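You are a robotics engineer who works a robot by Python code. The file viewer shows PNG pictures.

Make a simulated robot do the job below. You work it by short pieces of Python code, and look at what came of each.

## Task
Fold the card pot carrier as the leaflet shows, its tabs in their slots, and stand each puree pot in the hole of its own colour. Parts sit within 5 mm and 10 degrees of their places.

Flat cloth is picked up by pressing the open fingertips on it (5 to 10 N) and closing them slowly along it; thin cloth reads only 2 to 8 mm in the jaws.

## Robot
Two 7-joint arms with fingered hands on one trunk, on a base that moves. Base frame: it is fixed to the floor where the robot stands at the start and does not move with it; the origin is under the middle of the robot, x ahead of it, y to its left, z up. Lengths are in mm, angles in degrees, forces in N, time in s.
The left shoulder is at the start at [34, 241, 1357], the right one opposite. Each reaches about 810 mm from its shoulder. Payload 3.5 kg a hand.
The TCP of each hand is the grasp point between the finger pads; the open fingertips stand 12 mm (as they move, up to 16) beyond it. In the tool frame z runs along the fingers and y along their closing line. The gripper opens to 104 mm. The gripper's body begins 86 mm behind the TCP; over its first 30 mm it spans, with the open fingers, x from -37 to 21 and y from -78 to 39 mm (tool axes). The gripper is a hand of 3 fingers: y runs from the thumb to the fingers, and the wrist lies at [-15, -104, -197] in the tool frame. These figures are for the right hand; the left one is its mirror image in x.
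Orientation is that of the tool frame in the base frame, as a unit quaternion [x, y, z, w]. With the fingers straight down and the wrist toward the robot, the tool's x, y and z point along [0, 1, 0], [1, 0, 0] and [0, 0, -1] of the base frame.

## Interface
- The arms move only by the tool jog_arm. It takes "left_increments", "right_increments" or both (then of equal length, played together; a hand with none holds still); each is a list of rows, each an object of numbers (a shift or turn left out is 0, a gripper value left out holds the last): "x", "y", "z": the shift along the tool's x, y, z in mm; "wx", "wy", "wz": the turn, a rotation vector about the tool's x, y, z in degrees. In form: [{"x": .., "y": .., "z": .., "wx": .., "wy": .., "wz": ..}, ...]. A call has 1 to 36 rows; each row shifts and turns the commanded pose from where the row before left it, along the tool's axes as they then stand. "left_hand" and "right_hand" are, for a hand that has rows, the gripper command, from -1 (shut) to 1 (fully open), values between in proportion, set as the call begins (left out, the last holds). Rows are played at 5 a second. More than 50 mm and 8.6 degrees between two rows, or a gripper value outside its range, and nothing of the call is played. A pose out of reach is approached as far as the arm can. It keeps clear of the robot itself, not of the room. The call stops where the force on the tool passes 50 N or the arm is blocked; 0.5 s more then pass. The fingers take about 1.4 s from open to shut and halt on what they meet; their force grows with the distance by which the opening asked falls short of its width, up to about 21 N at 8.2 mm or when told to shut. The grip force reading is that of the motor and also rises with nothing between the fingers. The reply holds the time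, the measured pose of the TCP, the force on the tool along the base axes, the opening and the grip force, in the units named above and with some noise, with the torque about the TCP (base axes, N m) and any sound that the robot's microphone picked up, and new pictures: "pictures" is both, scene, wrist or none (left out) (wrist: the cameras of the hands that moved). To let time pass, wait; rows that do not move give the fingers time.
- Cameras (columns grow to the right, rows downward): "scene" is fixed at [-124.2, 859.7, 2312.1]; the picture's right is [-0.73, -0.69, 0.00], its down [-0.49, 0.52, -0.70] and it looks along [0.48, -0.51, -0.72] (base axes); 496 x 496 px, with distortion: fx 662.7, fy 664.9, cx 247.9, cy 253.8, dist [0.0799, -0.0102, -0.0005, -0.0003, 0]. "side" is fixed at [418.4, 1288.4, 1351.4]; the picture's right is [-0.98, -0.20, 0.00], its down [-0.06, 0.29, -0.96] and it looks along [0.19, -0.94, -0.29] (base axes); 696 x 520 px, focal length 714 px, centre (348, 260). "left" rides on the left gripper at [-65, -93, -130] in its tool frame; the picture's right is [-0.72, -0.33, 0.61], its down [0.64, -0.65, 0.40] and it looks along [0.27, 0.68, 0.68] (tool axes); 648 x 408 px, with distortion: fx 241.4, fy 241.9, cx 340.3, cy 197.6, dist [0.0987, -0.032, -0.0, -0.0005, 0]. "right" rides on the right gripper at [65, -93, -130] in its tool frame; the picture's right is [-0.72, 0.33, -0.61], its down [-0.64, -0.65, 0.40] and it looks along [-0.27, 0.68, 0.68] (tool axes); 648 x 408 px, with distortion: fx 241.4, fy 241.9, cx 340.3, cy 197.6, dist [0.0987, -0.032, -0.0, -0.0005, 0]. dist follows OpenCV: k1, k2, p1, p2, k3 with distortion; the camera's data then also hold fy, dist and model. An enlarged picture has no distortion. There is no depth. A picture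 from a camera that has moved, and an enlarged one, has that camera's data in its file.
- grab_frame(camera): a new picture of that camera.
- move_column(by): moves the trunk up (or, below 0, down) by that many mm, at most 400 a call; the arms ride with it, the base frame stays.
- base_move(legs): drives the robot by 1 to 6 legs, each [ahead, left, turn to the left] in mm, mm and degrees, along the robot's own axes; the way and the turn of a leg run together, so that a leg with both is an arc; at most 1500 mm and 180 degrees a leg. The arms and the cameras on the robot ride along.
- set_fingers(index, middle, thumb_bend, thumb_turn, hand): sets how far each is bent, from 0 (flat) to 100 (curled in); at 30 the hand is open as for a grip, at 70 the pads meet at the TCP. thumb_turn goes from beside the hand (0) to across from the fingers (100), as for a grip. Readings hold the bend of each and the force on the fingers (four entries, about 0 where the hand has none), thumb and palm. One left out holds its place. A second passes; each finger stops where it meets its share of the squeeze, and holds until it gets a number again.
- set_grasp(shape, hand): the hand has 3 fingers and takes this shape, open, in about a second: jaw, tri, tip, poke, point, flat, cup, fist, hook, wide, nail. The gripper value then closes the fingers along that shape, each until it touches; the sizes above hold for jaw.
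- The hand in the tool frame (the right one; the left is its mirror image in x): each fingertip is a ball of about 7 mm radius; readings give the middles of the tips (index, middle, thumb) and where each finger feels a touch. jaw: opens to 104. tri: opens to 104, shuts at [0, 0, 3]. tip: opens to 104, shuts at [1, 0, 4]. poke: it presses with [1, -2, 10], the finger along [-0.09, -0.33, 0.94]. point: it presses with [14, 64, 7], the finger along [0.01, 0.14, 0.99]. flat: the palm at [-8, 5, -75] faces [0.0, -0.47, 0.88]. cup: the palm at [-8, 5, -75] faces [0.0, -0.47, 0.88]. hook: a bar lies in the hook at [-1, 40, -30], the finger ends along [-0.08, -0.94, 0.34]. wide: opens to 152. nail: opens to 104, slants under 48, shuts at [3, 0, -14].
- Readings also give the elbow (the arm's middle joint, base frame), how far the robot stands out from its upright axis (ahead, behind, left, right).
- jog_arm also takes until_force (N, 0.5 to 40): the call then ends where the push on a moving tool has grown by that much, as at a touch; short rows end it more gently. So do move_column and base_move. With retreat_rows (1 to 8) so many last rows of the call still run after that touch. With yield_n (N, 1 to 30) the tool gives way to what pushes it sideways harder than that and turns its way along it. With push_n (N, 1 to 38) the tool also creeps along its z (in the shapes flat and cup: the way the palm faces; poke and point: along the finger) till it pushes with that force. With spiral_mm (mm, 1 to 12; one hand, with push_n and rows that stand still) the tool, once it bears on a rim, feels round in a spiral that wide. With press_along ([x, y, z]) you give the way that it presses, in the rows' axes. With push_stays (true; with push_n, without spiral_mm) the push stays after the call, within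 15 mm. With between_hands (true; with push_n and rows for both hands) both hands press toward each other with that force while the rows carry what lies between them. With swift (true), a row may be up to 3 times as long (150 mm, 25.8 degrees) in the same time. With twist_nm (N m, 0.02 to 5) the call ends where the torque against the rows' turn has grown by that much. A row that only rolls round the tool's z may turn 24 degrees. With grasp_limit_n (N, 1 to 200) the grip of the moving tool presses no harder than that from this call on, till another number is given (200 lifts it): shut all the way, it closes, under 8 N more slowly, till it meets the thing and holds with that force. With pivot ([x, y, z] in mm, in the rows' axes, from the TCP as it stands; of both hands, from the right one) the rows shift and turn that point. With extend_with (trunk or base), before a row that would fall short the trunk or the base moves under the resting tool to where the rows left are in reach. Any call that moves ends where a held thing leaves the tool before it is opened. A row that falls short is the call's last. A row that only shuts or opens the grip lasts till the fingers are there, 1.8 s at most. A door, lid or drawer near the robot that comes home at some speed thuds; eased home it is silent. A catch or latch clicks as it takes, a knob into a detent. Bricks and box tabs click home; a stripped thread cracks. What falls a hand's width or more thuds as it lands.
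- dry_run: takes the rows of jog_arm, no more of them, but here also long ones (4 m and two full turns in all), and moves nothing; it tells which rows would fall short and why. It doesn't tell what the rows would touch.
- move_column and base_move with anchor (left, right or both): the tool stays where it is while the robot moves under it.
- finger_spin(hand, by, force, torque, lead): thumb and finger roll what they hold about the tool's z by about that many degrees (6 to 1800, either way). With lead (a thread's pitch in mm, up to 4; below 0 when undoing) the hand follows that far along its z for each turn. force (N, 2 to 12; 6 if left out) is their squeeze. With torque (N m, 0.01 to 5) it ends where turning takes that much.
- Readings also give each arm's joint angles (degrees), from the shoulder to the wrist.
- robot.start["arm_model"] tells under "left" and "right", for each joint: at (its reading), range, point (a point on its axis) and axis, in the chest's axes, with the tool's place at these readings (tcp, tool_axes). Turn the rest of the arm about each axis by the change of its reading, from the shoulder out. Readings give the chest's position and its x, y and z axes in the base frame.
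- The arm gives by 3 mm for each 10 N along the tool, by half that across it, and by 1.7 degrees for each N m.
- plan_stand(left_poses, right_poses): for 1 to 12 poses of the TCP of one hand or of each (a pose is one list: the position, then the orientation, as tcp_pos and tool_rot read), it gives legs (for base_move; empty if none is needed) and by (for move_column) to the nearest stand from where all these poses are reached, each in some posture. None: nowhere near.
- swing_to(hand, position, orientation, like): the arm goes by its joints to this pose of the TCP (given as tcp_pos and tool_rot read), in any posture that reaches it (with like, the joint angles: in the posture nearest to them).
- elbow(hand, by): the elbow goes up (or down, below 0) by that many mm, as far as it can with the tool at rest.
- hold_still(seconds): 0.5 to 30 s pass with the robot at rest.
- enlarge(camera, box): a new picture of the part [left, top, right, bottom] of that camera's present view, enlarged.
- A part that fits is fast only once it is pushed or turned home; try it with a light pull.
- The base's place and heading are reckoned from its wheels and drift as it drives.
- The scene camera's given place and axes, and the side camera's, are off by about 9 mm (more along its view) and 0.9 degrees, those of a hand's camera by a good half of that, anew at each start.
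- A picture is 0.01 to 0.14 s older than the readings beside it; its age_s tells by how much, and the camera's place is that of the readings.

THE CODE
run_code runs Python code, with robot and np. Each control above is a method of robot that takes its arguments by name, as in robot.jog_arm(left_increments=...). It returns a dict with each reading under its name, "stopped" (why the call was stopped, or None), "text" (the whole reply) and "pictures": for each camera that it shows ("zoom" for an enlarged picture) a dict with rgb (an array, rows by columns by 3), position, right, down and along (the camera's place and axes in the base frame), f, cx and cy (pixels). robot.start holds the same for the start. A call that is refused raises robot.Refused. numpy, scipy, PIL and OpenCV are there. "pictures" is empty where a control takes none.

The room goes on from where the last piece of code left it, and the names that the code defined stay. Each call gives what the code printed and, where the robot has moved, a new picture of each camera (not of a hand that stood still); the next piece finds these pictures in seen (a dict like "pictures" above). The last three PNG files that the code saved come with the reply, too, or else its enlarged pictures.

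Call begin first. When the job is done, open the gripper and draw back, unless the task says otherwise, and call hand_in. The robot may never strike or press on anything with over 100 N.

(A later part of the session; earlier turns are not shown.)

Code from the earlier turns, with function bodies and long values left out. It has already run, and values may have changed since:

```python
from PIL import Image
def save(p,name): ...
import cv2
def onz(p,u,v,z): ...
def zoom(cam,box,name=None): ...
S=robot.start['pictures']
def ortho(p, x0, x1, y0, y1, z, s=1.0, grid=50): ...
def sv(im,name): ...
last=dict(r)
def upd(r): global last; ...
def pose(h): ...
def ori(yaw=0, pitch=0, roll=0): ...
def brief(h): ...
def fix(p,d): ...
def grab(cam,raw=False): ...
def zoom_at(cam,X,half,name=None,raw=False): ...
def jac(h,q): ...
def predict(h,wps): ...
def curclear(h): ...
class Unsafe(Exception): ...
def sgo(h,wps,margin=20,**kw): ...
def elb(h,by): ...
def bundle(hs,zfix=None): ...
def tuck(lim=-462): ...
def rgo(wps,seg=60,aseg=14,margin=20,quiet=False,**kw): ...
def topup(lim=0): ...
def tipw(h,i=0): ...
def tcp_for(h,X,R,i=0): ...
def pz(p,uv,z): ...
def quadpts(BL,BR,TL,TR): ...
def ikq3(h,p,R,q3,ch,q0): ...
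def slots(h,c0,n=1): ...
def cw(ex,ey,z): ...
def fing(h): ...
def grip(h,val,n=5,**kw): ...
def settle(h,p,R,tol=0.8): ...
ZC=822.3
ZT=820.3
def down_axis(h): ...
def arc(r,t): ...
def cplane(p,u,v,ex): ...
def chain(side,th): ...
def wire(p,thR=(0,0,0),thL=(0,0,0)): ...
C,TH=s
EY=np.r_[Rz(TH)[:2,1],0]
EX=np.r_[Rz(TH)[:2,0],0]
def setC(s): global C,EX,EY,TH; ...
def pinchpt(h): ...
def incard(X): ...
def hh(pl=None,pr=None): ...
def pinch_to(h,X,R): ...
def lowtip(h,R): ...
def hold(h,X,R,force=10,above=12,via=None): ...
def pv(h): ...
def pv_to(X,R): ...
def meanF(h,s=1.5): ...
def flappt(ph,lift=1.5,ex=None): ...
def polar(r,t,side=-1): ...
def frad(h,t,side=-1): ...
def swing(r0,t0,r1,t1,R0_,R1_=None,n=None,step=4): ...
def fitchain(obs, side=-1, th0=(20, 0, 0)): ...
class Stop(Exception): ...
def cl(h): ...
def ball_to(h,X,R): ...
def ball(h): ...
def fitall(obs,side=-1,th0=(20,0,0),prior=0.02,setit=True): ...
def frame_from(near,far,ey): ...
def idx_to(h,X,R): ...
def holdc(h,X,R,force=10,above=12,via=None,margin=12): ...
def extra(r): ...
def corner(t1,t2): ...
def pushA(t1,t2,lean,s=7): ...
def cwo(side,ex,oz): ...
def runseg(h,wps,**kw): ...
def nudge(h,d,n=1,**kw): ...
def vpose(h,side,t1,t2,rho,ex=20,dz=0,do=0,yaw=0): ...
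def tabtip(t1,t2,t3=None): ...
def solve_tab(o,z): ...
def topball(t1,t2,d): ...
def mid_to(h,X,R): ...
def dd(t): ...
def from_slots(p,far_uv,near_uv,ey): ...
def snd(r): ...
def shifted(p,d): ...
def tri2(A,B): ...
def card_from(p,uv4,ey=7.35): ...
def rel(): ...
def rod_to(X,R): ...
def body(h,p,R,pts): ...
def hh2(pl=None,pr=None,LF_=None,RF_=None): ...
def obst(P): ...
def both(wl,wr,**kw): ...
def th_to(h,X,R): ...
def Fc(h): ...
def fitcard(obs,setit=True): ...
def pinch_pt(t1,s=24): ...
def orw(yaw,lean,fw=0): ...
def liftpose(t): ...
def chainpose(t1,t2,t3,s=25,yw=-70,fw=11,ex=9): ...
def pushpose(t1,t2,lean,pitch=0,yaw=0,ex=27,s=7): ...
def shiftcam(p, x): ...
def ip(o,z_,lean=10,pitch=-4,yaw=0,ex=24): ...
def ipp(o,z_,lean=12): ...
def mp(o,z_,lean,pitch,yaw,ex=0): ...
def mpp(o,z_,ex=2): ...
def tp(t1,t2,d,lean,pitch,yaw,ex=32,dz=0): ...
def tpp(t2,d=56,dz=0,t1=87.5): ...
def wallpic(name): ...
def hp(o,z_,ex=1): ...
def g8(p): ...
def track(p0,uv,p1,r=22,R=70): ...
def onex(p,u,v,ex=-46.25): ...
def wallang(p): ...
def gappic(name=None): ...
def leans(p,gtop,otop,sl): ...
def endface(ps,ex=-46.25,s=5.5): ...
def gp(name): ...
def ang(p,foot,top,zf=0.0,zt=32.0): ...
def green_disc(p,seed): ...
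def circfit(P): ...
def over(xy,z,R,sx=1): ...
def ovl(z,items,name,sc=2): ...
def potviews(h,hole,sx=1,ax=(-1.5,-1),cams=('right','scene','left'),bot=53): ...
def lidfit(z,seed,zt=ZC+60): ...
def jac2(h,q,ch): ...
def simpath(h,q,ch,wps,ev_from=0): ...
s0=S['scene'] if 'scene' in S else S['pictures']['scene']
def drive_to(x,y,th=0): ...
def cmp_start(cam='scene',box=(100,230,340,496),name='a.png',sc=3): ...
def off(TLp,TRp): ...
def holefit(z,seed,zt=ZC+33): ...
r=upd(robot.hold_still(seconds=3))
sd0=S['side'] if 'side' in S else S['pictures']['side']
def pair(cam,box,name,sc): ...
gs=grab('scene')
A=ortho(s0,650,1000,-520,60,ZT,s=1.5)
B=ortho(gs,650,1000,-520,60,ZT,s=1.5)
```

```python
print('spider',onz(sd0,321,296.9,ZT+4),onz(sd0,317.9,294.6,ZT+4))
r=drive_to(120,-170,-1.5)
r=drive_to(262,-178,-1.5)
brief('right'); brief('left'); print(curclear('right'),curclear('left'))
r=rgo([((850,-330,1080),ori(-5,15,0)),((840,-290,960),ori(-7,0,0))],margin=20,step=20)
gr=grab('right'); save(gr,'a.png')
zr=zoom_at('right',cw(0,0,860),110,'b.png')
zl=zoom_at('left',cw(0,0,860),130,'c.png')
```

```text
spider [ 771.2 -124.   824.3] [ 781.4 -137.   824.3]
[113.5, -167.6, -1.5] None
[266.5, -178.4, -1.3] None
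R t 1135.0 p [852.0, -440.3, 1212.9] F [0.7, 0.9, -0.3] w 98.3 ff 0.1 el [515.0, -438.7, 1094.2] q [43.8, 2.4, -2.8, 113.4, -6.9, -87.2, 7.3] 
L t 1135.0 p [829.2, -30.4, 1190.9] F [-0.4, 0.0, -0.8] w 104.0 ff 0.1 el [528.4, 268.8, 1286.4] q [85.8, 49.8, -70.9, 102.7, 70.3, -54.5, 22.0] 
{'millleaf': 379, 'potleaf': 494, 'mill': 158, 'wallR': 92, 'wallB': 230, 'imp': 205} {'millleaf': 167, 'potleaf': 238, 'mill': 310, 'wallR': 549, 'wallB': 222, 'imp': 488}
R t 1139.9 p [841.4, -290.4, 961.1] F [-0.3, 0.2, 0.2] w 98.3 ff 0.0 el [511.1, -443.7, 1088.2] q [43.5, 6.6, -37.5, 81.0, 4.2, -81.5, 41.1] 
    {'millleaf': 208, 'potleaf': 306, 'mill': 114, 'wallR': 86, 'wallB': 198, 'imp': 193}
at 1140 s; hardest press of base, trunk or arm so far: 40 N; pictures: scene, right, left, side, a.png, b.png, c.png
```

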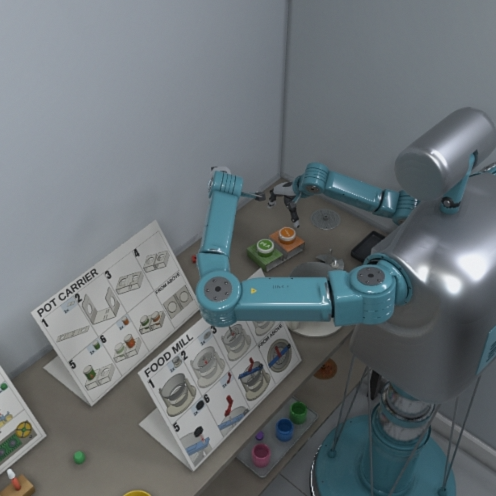

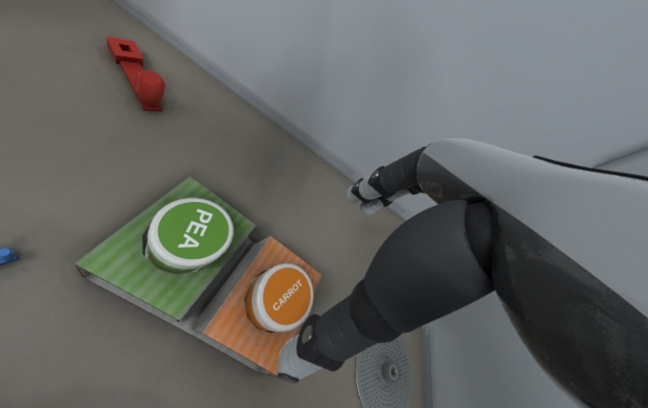

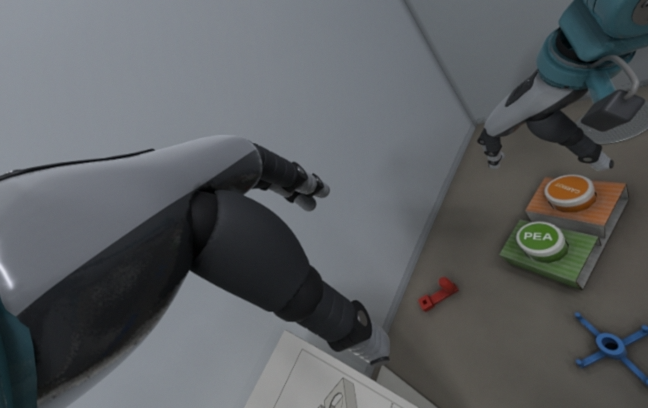

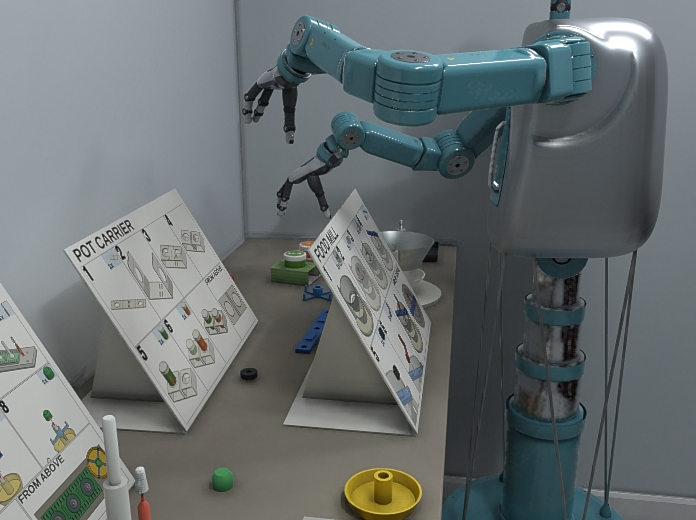

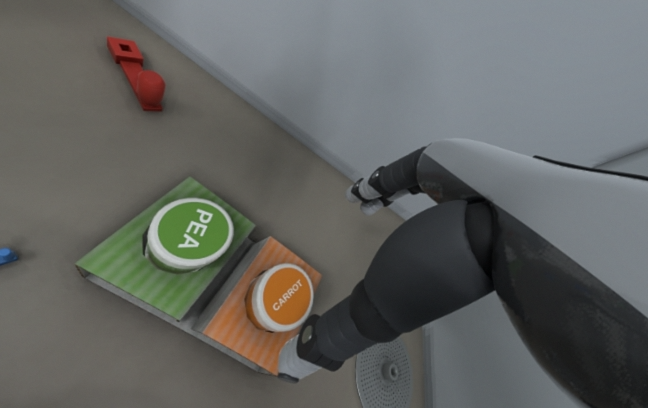

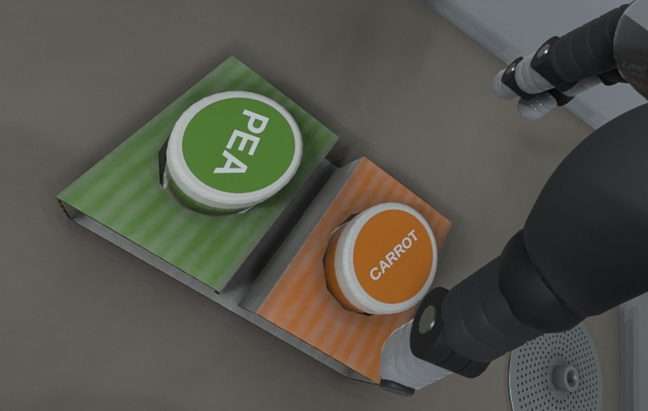

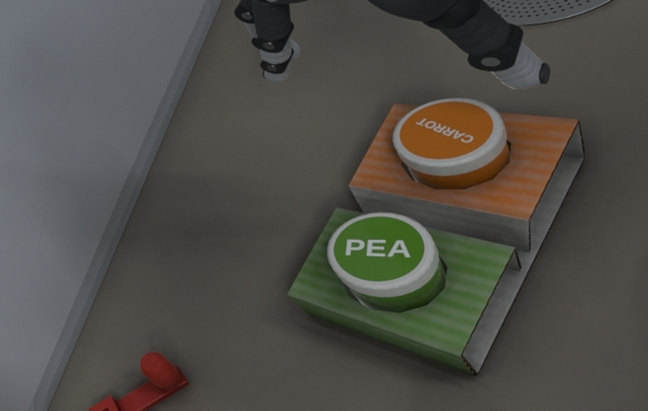

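```python
fitcard([(zr,232,56,(46,81,33)),(zr,56,197,(-46,81,33)),(zr,219,293,(-46,9.7,33)),(zr,340,137,(46,9.7,33)),(zr,364,156,(46,-9.1,33)),(zr,256,312,(-46,-9.1,33)),(zr,452,222,(46,-80.6,33))])
C_before=(C.copy(),TH)
gl=grab('left'); print('spider pegs',[onz(gl,u,v,ZT+15)[:2].round() for u,v in ((578,314),(644,327),(578,362))])
RT=ori(TH+3,8,0)
Pa=tcp_for('right',cw(-66,-18,900),RT,2); Pb=tcp_for('right',cw(-66,-18,852),RT,2)
print(Pa,Pb,predict('right',[(Pa,RT),(Pb,RT),(Pb+40*EX,RT)]))
r=rgo([(Pa,RT)],margin=15,step=12)
r=sgo('right',[(Pb,RT)],margin=12,step=6,until_force=2.5)
print([incard(tipw('right',i)) for i in range(3)])
zl=zoom_at('left',cw(-20,-10,865),100,'a.png'); zs=zoom_at('scene',cw(-35,-10,860),90,'b.png')
```

```text
card [ 833.1 -256.6   -6.9] rms 0.36
spider pegs [array([ 794., -137.]), array([ 741., -147.]), array([783., -81.])]
[ 824.3 -270.8  910.5] [ 824.3 -270.8  862.5] ({'millleaf': 186, 'potleaf': 265, 'mill': 2, 'wallR': 83, 'wallB': 186, 'imp': 99}, np.float64(4.9305673403868895e-06), array([ 494. , -425.6, 1072.7]), array([ 39.8,   3.8, -42.8,  62.8,  -5.5, -55.3,  47.9]))
R t 1141.3 p [822.8, -270.4, 909.2] F [-0.1, 0.2, 0.3] w 98.3 ff 0.1 el [471.9, -444.4, 1059.2] q [34.6, 7.7, -42.1, 83.5, -5.4, -69.6, 46.2] 
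    {'millleaf': 187, 'potleaf': 295, 'mill': 39, 'wallR': 84, 'wallB': 227, 'imp': 137}
Traceback (most recent call last):
  File "code255", line 8, in <module>
    r=sgo('right',[(Pb,RT)],margin=12,step=6,until_force=2.5)
  File "code18", line 26, in sgo
    if min(w.values())<margin or err>6: raise Unsafe(f'{h} forecast {w} err {err:.1f} elbow {el} q {q}')
                                        ^^^^^^^^^^^^^^^^^^^^^^^^^^^^^^^^^^^^^^^^^^^^^^^^^^^^^^^^^^^^^^^^
Unsafe: right forecast {'millleaf': 188, 'potleaf': 280, 'mill': 2, 'wallR': 86, 'wallB': 226, 'imp': 99} err 0.0 elbow [ 464.8 -439.3 1051.6] q [ 33.    6.5 -43.2  75.4  -8.3 -61.3  49.3]
at 1141 s; hardest press of base, trunk or arm so far: 40 N; pictures: scene, right, side
```

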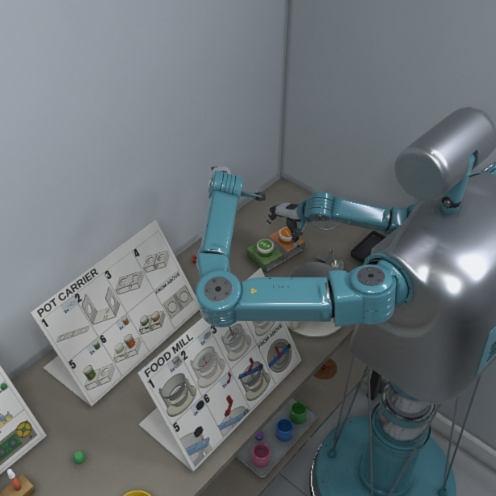

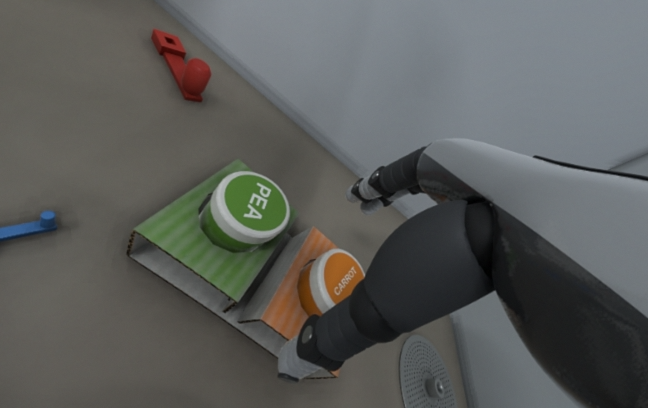

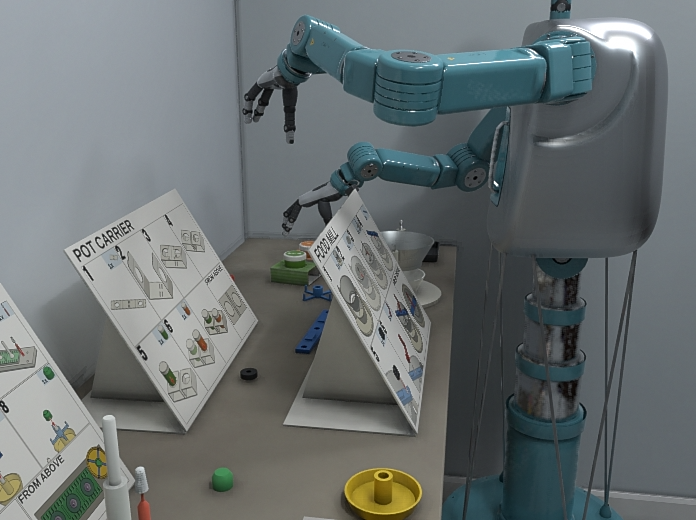

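```python
for yw,pt in ((-20,6),(-25,6),(-30,6),(-25,2)):
    R_=ori(yw,pt,0); Pa=tcp_for('right',cw(-64,-18,900),R_,2); Pb=tcp_for('right',cw(-64,-18,852),R_,2)
    w_,err,el,q=predict('right',[(Pa,R_),(Pb,R_),(Pb+40*EX,R_)])
    print(yw,pt,w_,round(err,1),[incard(Pb+R_@np.array(t)) for t in ([6,58,3],[-11,58,3])])
```

```text
-20 6 {'millleaf': 185, 'potleaf': 247, 'mill': 25, 'wallR': 89, 'wallB': 186, 'imp': 97} 0.0 [array([ 51.6, -39. ,  41.2]), array([ 47.7, -55.5,  41.2])]
-25 6 {'millleaf': 185, 'potleaf': 243, 'mill': 31, 'wallR': 90, 'wallB': 188, 'imp': 95} 0.0 [array([ 49.3, -49. ,  41.2]), array([ 44. , -65.1,  41.2])]
-30 6 {'millleaf': 184, 'potleaf': 239, 'mill': 37, 'wallR': 90, 'wallB': 190, 'imp': 93} 0.0 [array([ 46.2, -58.7,  41.2]), array([ 39.5, -74.4,  41.2])]
-25 2 {'millleaf': 186, 'potleaf': 244, 'mill': 40, 'wallR': 90, 'wallB': 182, 'imp': 95} 0.0 [array([ 49.8, -49.1,  33. ]), array([ 44.5, -65.3,  33. ])]
at 1141 s; hardest press of base, trunk or arm so far: 40 N; pictures: none, as the robot has not moved
```

```python
RT=ori(-25,8,0)
Pa=tcp_for('right',cw(-63,-20,900),RT,2); Pb=tcp_for('right',cw(-63,-20,852),RT,2)
r=sgo('right',[(Pa,RT)],margin=15,step=12)
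r=sgo('right',[(Pb,RT)],margin=15,step=6,until_force=2.5)
print([incard(tipw('right',i)) for i in range(3)])
zl=zoom_at('left',cw(-20,-10,865),100,'a.png'); zs=zoom_at('scene',cw(-35,-10,860),90,'b.png')
```

```text
R t 1142.8 p [822.3, -295.4, 910.4] F [1.1, -0.1, 0.4] w 98.3 ff 0.1 el [471.6, -418.1, 1059.3] q [34.6, 2.2, -40.1, 79.5, -18.6, -80.7, 62.6] 
   elbow forecast [ 472.2 -416.  1056. ] min clear mill 55
R t 1145.1 p [821.5, -293.4, 862.8] F [0.0, 0.3, 0.0] w 98.3 ff 0.0 el [465.9, -411.8, 1056.0] q [33.2, 0.9, -40.8, 70.7, -20.7, -72.8, 66.8] 
   elbow forecast [ 467.3 -412.6 1053.4] min clear mill 28
[array([ 49.1, -49.9,  44. ]), array([ 45.1, -66.8,  44.3]), array([-63.1, -19.2,  30.3])]
at 1145 s; hardest press of base, trunk or arm so far: 40 N; pictures: scene, right, side, a.png, b.png
```

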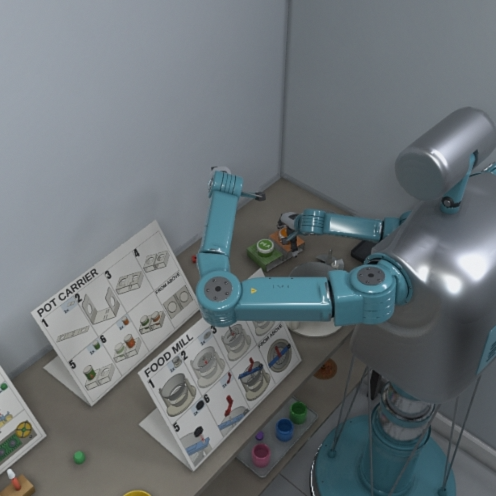

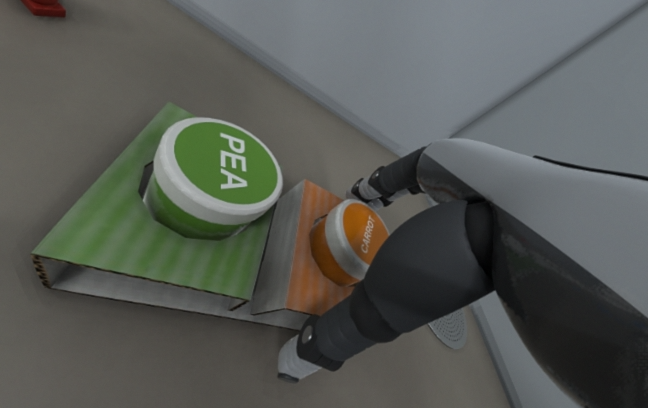

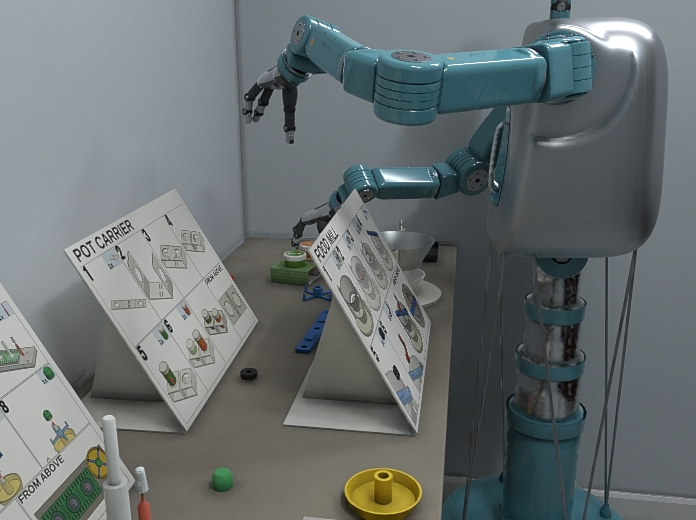

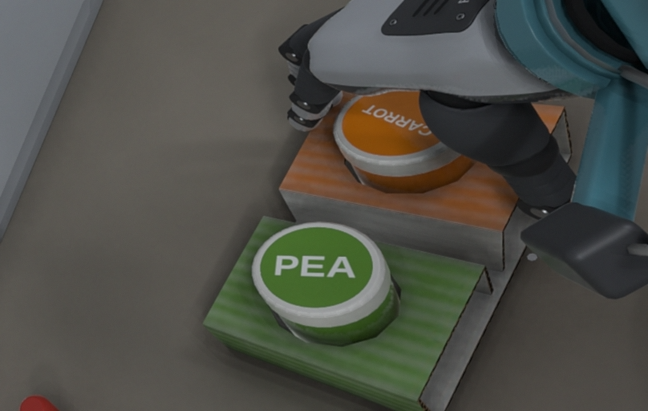

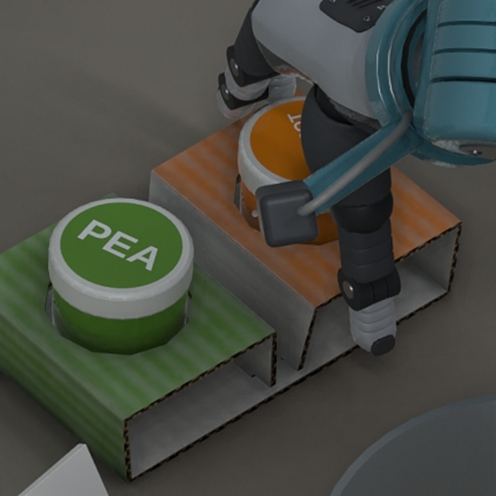

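```python
r=nudge('right',3*EY+np.array([0,0,-1.0]),1)
r=nudge('right',17*EX,10,until_force=3.5); brief('right'); fing('right')
print([incard(tipw('right',i)) for i in range(3)])
zr=zoom_at('right',cw(-25,-30,862),45,'a.png'); zs=zoom_at('scene',cw(-35,-10,860),90,'b.png')
```

```text
R t 1147.8 p [837.5, -294.0, 861.8] F [-1.1, 0.8, -0.4] w 103.2 ff 0.0 el [479.1, -403.6, 1065.6] q [36.0, -0.5, -40.1, 65.4, -20.3, -70.3, 66.7] 
   tips [[6.0, 56.7, 4.0], [-11.1, 58.6, 4.1], [0.0, -60.4, 0.9]] ff [0.1, 0.1, 0.0, 0.0, 0.7, 0.0] bend [31.0, 30.0, 33.0, 97.0] w 103.2
[array([ 64.6, -48.6,  43.1]), array([ 61.1, -65.5,  43.3]), array([-47.9, -17.9,  30.5])]
at 1148 s; hardest press of base, trunk or arm so far: 40 N; pictures: scene, right, side, a.png, b.png
```

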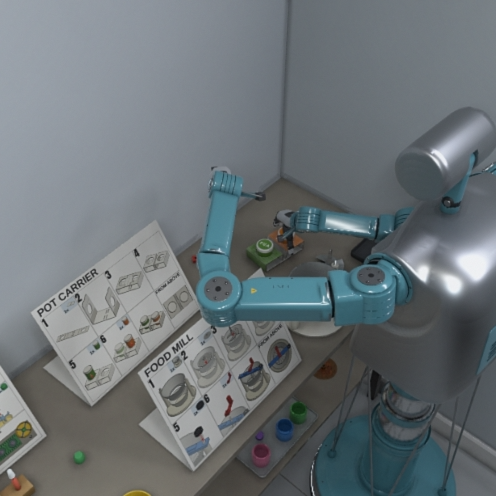

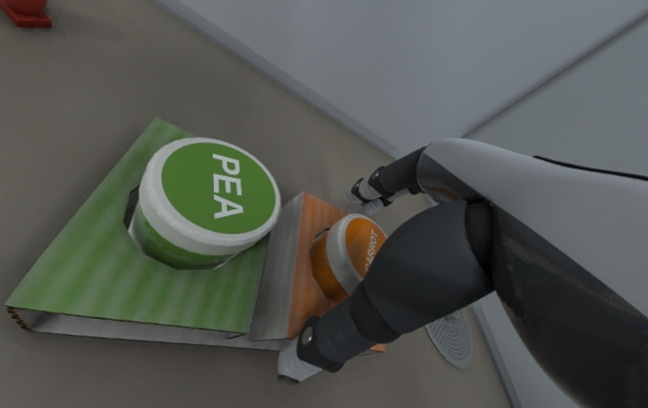

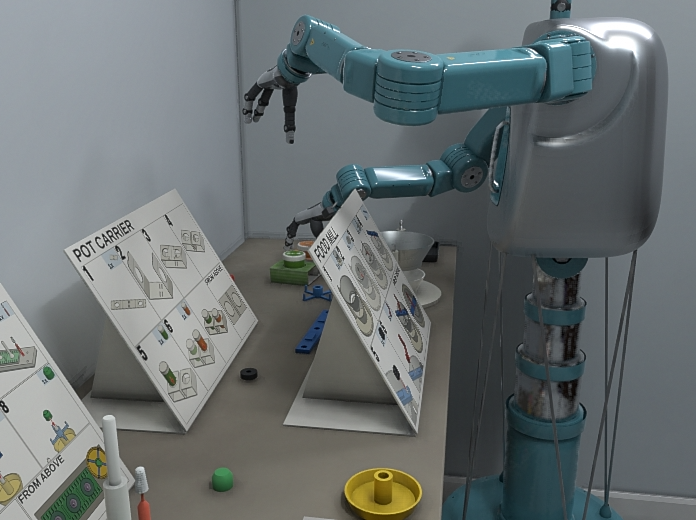

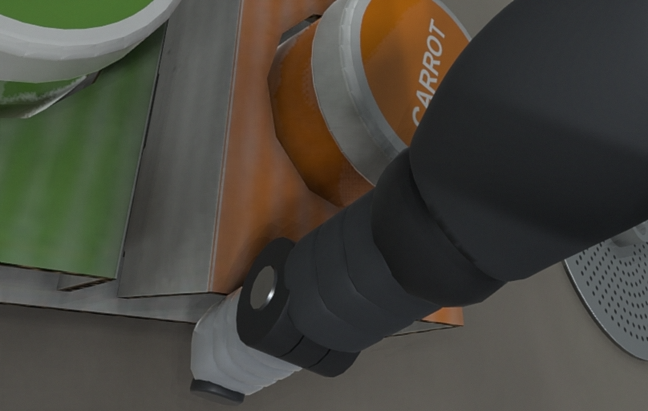

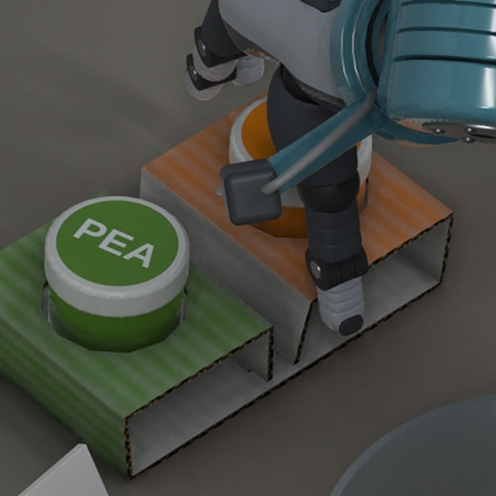

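```python
r=nudge('right',22*EX+2*EY,12,until_force=3.5); brief('right'); fing('right')
r=nudge('right',-7*EX,2)
p,R=pose('right')
r=sgo('right',[(np.r_[p[:2],960],R)],margin=15,step=12)
zr=zoom_at('right',cw(22,0,860),110,'a.png')
zl=zoom_at('left',cw(10,20,860),140,'b.png')
```

```text
R t 1150.6 p [860.8, -293.3, 863.4] F [-0.1, -0.9, 0.3] w 103.2 ff 0.1 el [501.9, -400.8, 1081.0] q [41.7, -0.9, -43.6, 57.3, -16.5, -67.4, 69.4] 
   tips [[6.2, 57.1, 2.1], [-11.1, 58.6, 4.1], [0.0, -60.4, 0.9]] ff [0.0, 0.0, 0.0, 0.0, 0.1, 0.1] bend [31.0, 30.0, 30.0, 97.0] w 103.2
R t 1153.5 p [852.7, -293.9, 960.6] F [0.2, -0.7, 0.3] w 101.9 ff 0.0 el [511.1, -419.1, 1090.0] q [43.8, 2.3, -41.4, 76.7, -11.8, -84.8, 61.2] 
   elbow forecast [ 509.1 -418.2 1087. ] min clear wallR 110
at 1154 s; hardest press of base, trunk or arm so far: 40 N; pictures: scene, right, side, a.png, b.png
```

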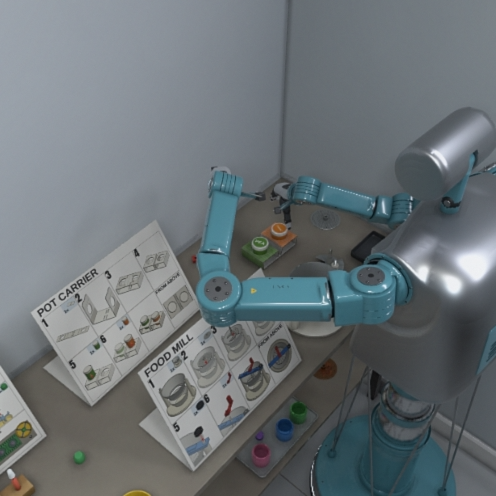

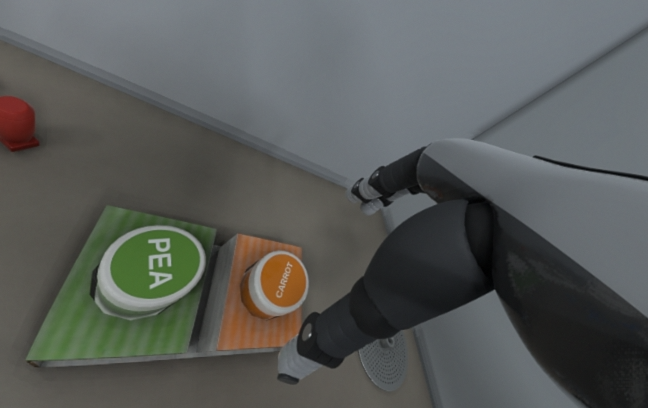

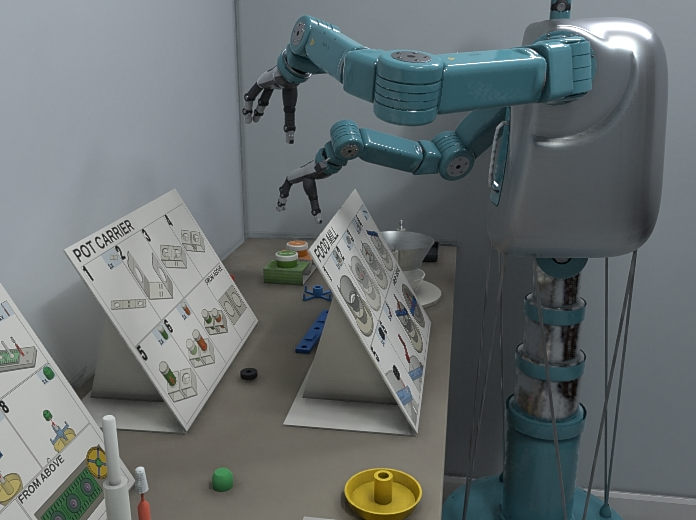

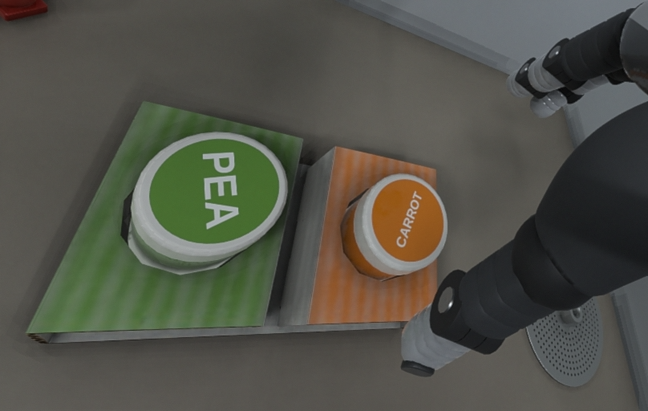

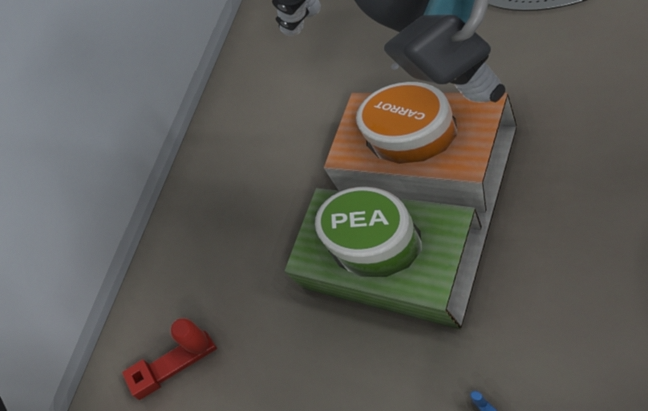

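```python
fitcard([(zr,143,101,(46,81,33)),(zr,26,333,(-46,81,33)),(zr,264,325,(-46,9.7,33)),(zr,303,138,(46,9.7,33)),(zr,335,147,(46,-9.1,33)),(zr,309,323,(-46,-9.1,33)),(zr,436,168,(46,-80.6,33))])
print('moved',C-C_before[0],TH-C_before[1])
r=grip('right',0.0,5)
RS=ori(TH-5,0,14)
ti=np.array(last['right_fingertips'] if 'right_fingertips' in last else [[6,32,4],[-11,32,4],[0,-34,3]],float)
mid_t=(ti[0]+ti[2])/2
def ps(ey,z): return cw(0,ey,z)-RS@mid_t
print([incard(ps(-100,838)+RS@t) for t in ti])
print(predict('right',[(ps(-100,930),RS),(ps(-100,838),RS),(ps(-45,838),RS)]))
```

```text
card [ 860.6 -254.2    1.2] rms 0.5
moved [27.6  2.4] 8.138762808518404
R t 1155.9 p [852.8, -293.7, 960.7] F [-0.8, -0.4, -0.4] w 51.4 ff 0.0 el [511.1, -419.1, 1090.0] q [43.8, 2.2, -41.4, 76.6, -11.9, -84.8, 61.2] 
   tips [[6.1, 33.2, 3.7], [-11.3, 33.4, 3.2], [-0.1, -33.6, 2.8]] ff [0.0, 0.0, 0.1, 0.0, 0.1, 0.0] bend [50.0, 50.0, 50.0, 100.0] w 51.4
[array([ 33.5, -99.8,  16. ]), array([  32.3, -116.8,   12.3]), array([ -33.5, -100.2,   15.4])]
({'millleaf': 211, 'potleaf': 285, 'mill': 73, 'wallR': 24, 'wallB': 177, 'imp': 100}, np.float64(2.0027456598003415e-05), array([ 493.2, -451. , 1074.5]), array([ 39.4,   7.9, -34.1,  57.6,  18.1, -47.1,  33.5]))
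at 1156 s; hardest press of base, trunk or arm so far: 40 N; pictures: scene, right, side
```

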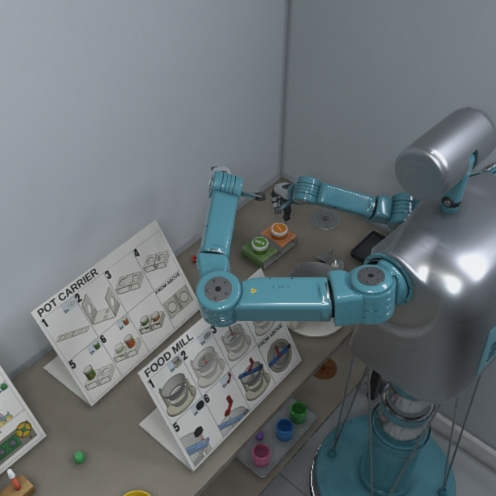

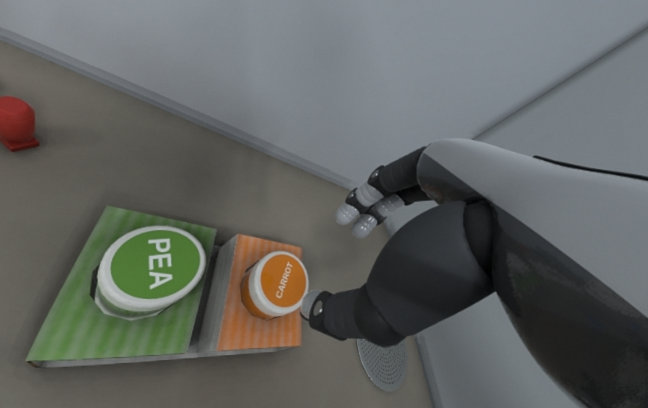

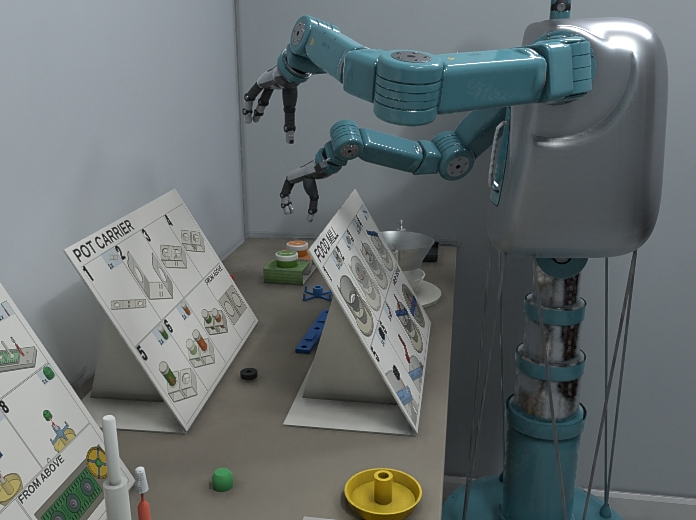

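```python
r=rgo([(ps(-104,935),RS),(ps(-104,870),RS)],margin=15,step=14)
r=sgo('right',[(ps(-102,840),RS)],margin=15,step=6,until_force=2.5)
print([incard(tipw('right',i)) for i in range(3)])
assert not r['stopped']
r=nudge('right',30*EY,14,until_force=3.5); brief('right'); fing('right')
zl=zoom_at('left',cw(0,10,860),130,'a.png'); zr=zoom_at('right',cw(0,-50,850),60,'b.png')
```

```text
R t 1160.9 p [864.2, -362.0, 870.9] F [-0.2, 0.8, 0.5] w 51.4 ff 0.1 el [481.5, -478.0, 1071.7] q [37.1, 12.7, -25.2, 65.3, 22.5, -53.2, 24.4] 
    {'millleaf': 323, 'potleaf': 376, 'mill': 117, 'wallR': 50, 'wallB': 175, 'imp': 132}
R t 1162.4 p [863.0, -360.6, 843.3] F [0.2, -0.8, -0.7] w 51.4 ff 0.1 el [485.1, -468.7, 1070.9] q [37.1, 11.2, -25.6, 59.1, 22.4, -47.7, 22.8] 
   elbow forecast [ 483.7 -472.2 1072.1] min clear wallR 58
[array([  33.7, -102.5,   18.9]), array([  32.4, -119.5,   15.2]), array([ -33.4, -102.8,   18.2])]
R t 1165.7 p [862.8, -329.4, 842.8] F [0.2, -1.2, 0.5] w 52.5 ff 0.2 el [485.6, -454.5, 1070.3] q [37.2, 7.8, -26.5, 58.8, 18.0, -48.2, 26.2] 
   tips [[6.1, 33.2, 3.7], [-11.3, 33.4, 3.2], [0.2, -34.0, 4.3]] ff [0.3, 0.0, 0.1, 0.1, 0.4, 0.1] bend [50.0, 50.0, 52.0, 100.0] w 52.5
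at 1166 s; hardest press of base, trunk or arm so far: 40 N; pictures: scene, right, side, a.png, b.png
```

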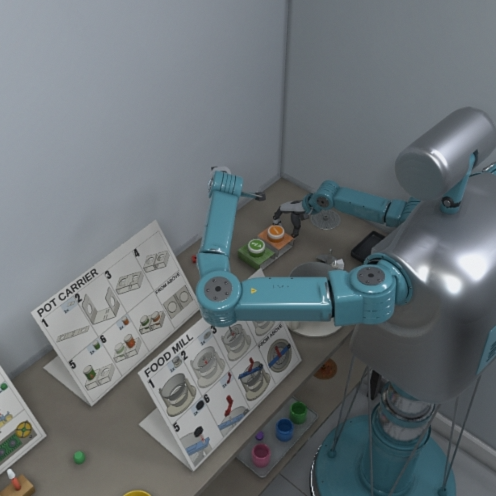

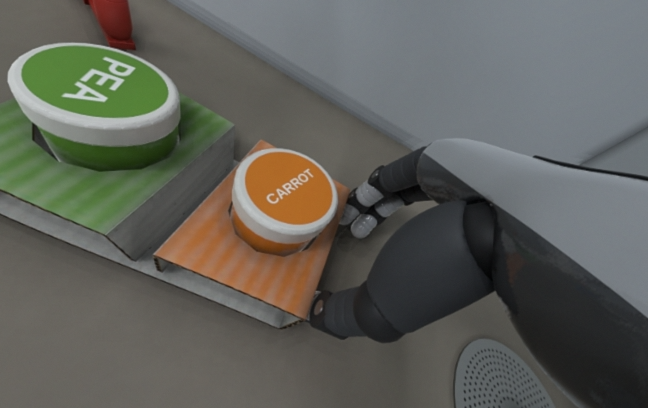

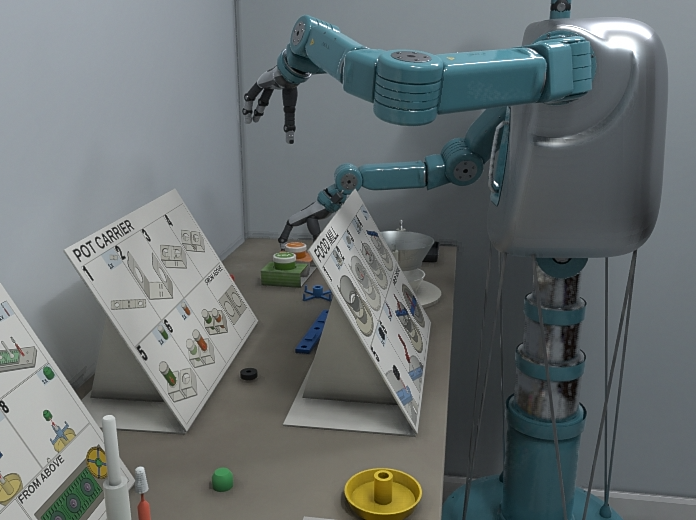

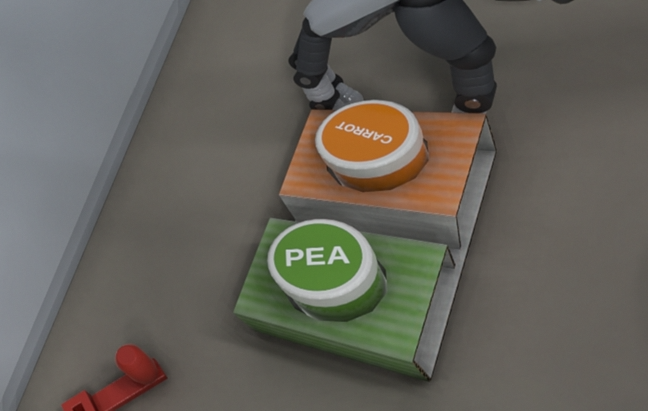

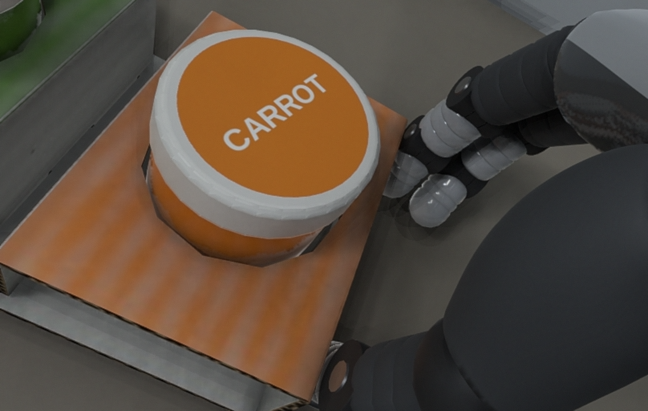

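```python
r=nudge('right',28*EY,14,until_force=3.5); brief('right'); fing('right')
r=nudge('right',-18*EY,4)
p,R=pose('right')
r=rgo([(np.r_[p[:2],930],R),((880,-270,985),ori(-5,0,0))],margin=15,step=14)
r=grip('right',1,5)
zr=zoom_at('right',cw(0,45,860),110,'a.png')
zl=zoom_at('left',cw(0,45,860),110,'b.png')
```

```text
R t 1169.0 p [861.4, -302.4, 843.4] F [0.3, 0.5, 0.2] w 52.1 ff 0.1 el [488.2, -437.0, 1070.7] q [37.4, 4.8, -27.3, 58.1, 14.2, -48.4, 29.2] 
   tips [[6.1, 33.2, 3.7], [-11.3, 33.4, 3.2], [0.1, -32.8, 3.1]] ff [0.1, 0.1, 0.0, 0.1, 0.3, 0.0] bend [50.0, 50.0, 50.0, 100.0] w 52.1
R t 1174.7 p [880.7, -270.2, 985.5] F [0.6, 0.5, -0.3] w 51.9 ff 0.0 el [536.1, -412.4, 1122.4] q [51.1, -0.1, -34.1, 67.7, 3.9, -77.8, 35.6] 
    {'millleaf': 215, 'potleaf': 281, 'mill': 152, 'wallR': 118, 'wallB': 157, 'imp': 208}
R t 1176.4 p [880.7, -270.3, 985.5] F [0.1, 0.0, 0.2] w 98.4 ff 0.2 el [536.1, -412.4, 1122.4] q [51.1, -0.1, -34.1, 67.7, 3.9, -77.8, 35.6] 
   tips [[5.5, 54.2, 4.0], [-10.7, 59.3, 3.9], [0.2, -59.4, 2.1]] ff [0.0, 0.0, 0.1, 0.0, 0.0, 0.0] bend [33.0, 30.0, 33.0, 97.0] w 98.4
at 1176 s; hardest press of base, trunk or arm so far: 40 N; pictures: scene, right, side, a.png, b.png
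```

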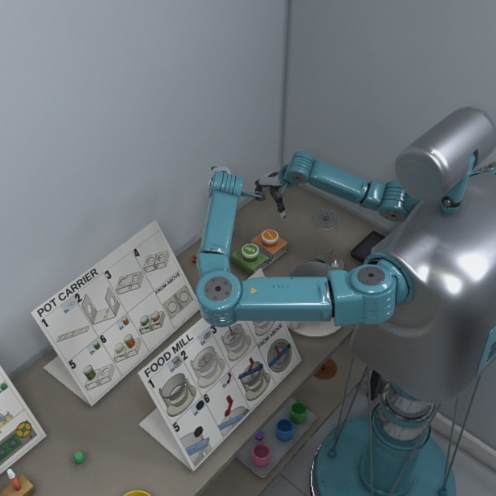

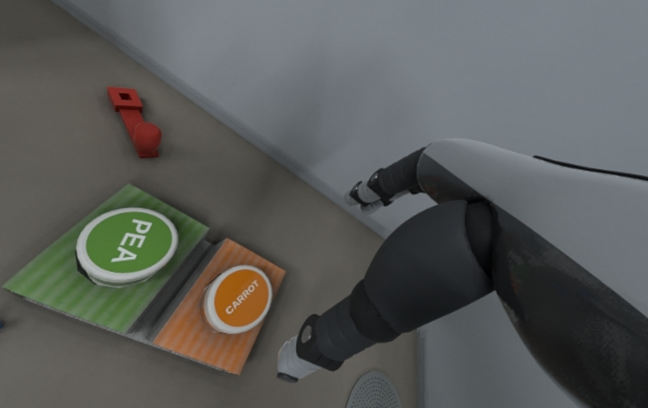

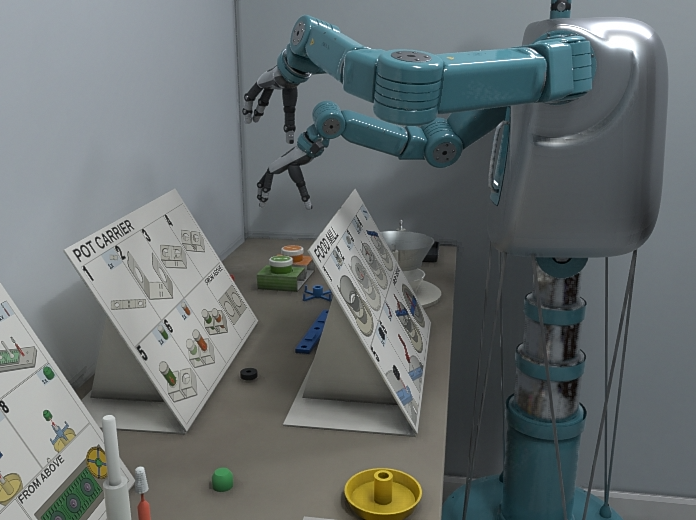

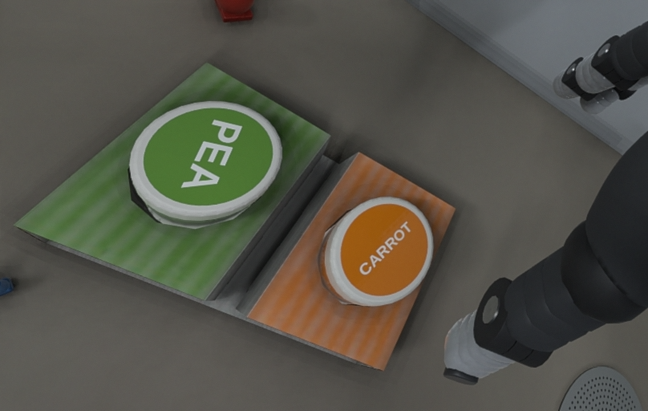

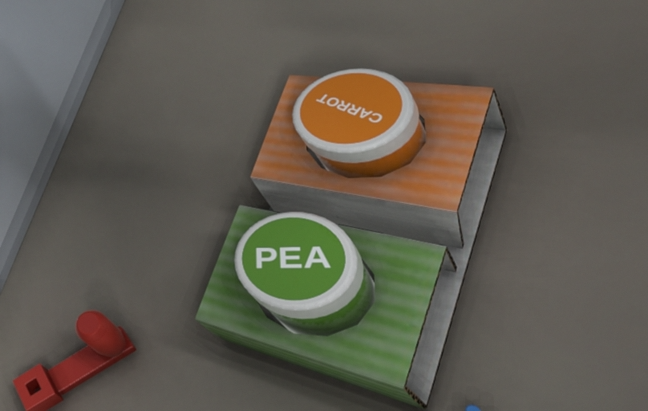

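```python
obs=[(zr,207,63,(46,81,33)),(zr,14,225,(-46,81,33)),(zr,205,301,(-46,9.7,33)),(zr,330,135,(46,9.7,33)),(zr,358,152,(46,-9.1,33)),(zr,247,317,(-46,-9.1,33)),(zr,455,208,(46,-80.6,33)),(zr,384,370,(-46,-80.6,33))]
fitcard(obs)
print([incard(onz(p_,u,v,ZC+33))[:2].tolist() for p_,u,v,o in obs])
for n,seed in (('pea',(245,160)),('carrot',(405,265))):
    c_,r_,s_=lidfit(zr,seed); print(n,incard(np.r_[c_,ZC]),round(r_,2),round(s_,2))
r=rgo([((800,-290,1020),ori(-15,12,0))],margin=20,step=14)
za=zoom_at('right',cw(-40,0,ZC+22),85,'a.png')
zb=zoom_at('right',cw(-25,0,ZC+8),35,'b.png')
for n in ('a.png','b.png'):
    im=np.asarray(Image.open(n)).astype(float); sv(np.clip(255*(im/255)**0.7*1.1,0,255).astype(np.uint8),n)
```

```text
card [ 858.3 -210.5    0.7] rms 0.37
[[46.0, 80.3], [-45.5, 80.5], [-46.0, 9.4], [45.9, 9.8], [45.5, -8.7], [-45.9, -9.1], [45.9, -80.0], [-45.8, -80.1]]
pea [ 0.8 44.3  0. ] 21.4 0.11
carrot [ -0.9 -44.2   0. ] 21.6 0.14
R t 1178.3 p [799.5, -290.1, 1020.4] F [-0.1, -0.6, 0.1] w 98.4 ff 0.1 el [488.9, -451.1, 1069.3] q [38.4, 8.6, -41.9, 102.3, -10.2, -94.1, 51.6] 
    {'millleaf': 179, 'potleaf': 337, 'mill': 138, 'wallR': 78, 'wallB': 256, 'imp': 202}
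at 1178 s; hardest press of base, trunk or arm so far: 40 N; pictures: scene, right, side, a.png, b.png
```

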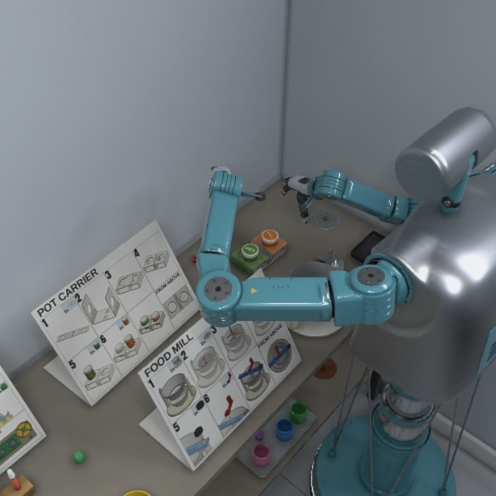

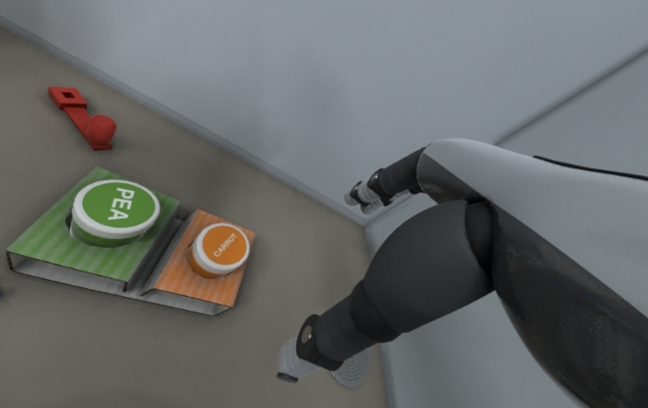

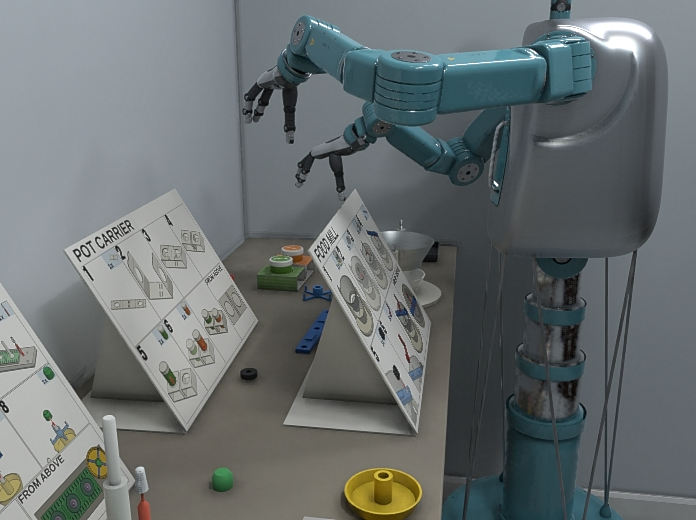

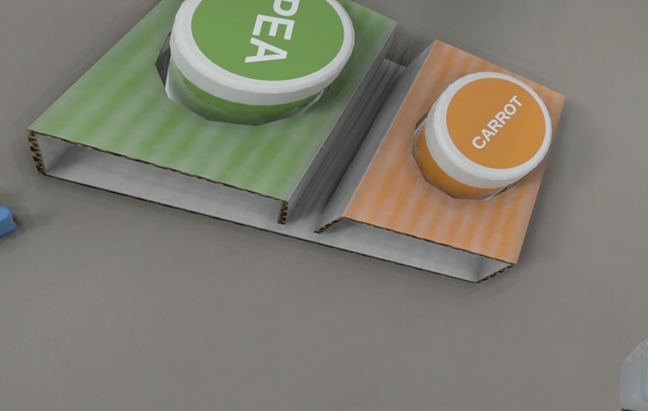

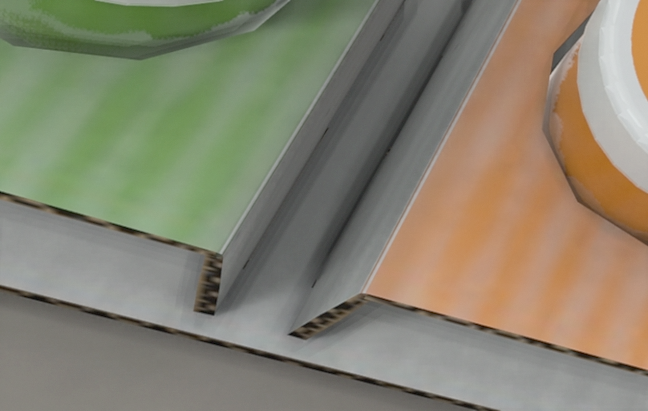

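```python
r=rgo([((840,-330,1100),ori(-10,22,0)),((850,-380,1190),ori(-10,30,0))],margin=20,step=20)
r=drive_to(-120,-100,-1.5)
r=upd(robot.hold_still(seconds=4)); snd(r)
brief('left'); brief('right')
cmp_start('scene',(120,150,450,490),'a.png',3)
z=zoom('scene',[222,212,298,288],'b.png')
z=zoom('side',[240,225,345,305],'c.png')
```

```text
R t 1183.9 p [850.9, -381.4, 1190.4] F [0.6, 0.0, 0.5] w 98.4 ff 0.0 el [513.0, -481.8, 1100.4] q [45.5, 13.0, -23.5, 112.9, -5.8, -88.7, 30.4] 
    {'millleaf': 317, 'potleaf': 441, 'mill': 200, 'wallR': 45, 'wallB': 231, 'imp': 227}
[-127.9, -105.2, -1.1] None
L t 1190.6 p [439.0, 49.3, 1189.9] F [-0.1, 0.3, -0.2] w 104.0 ff 0.1 el [137.7, 346.1, 1288.1] q [85.9, 49.8, -70.9, 102.7, 70.3, -54.5, 22.0] 
R t 1190.6 p [460.7, -302.0, 1189.8] F [0.0, 0.2, 0.2] w 98.4 ff 0.2 el [127.3, -402.6, 1102.8] q [45.5, 13.1, -23.4, 113.0, -5.8, -88.8, 30.4]
at 1191 s; hardest press of base, trunk or arm so far: 40 N; pictures: scene, right, left, side, a.png, b.png, c.png
```

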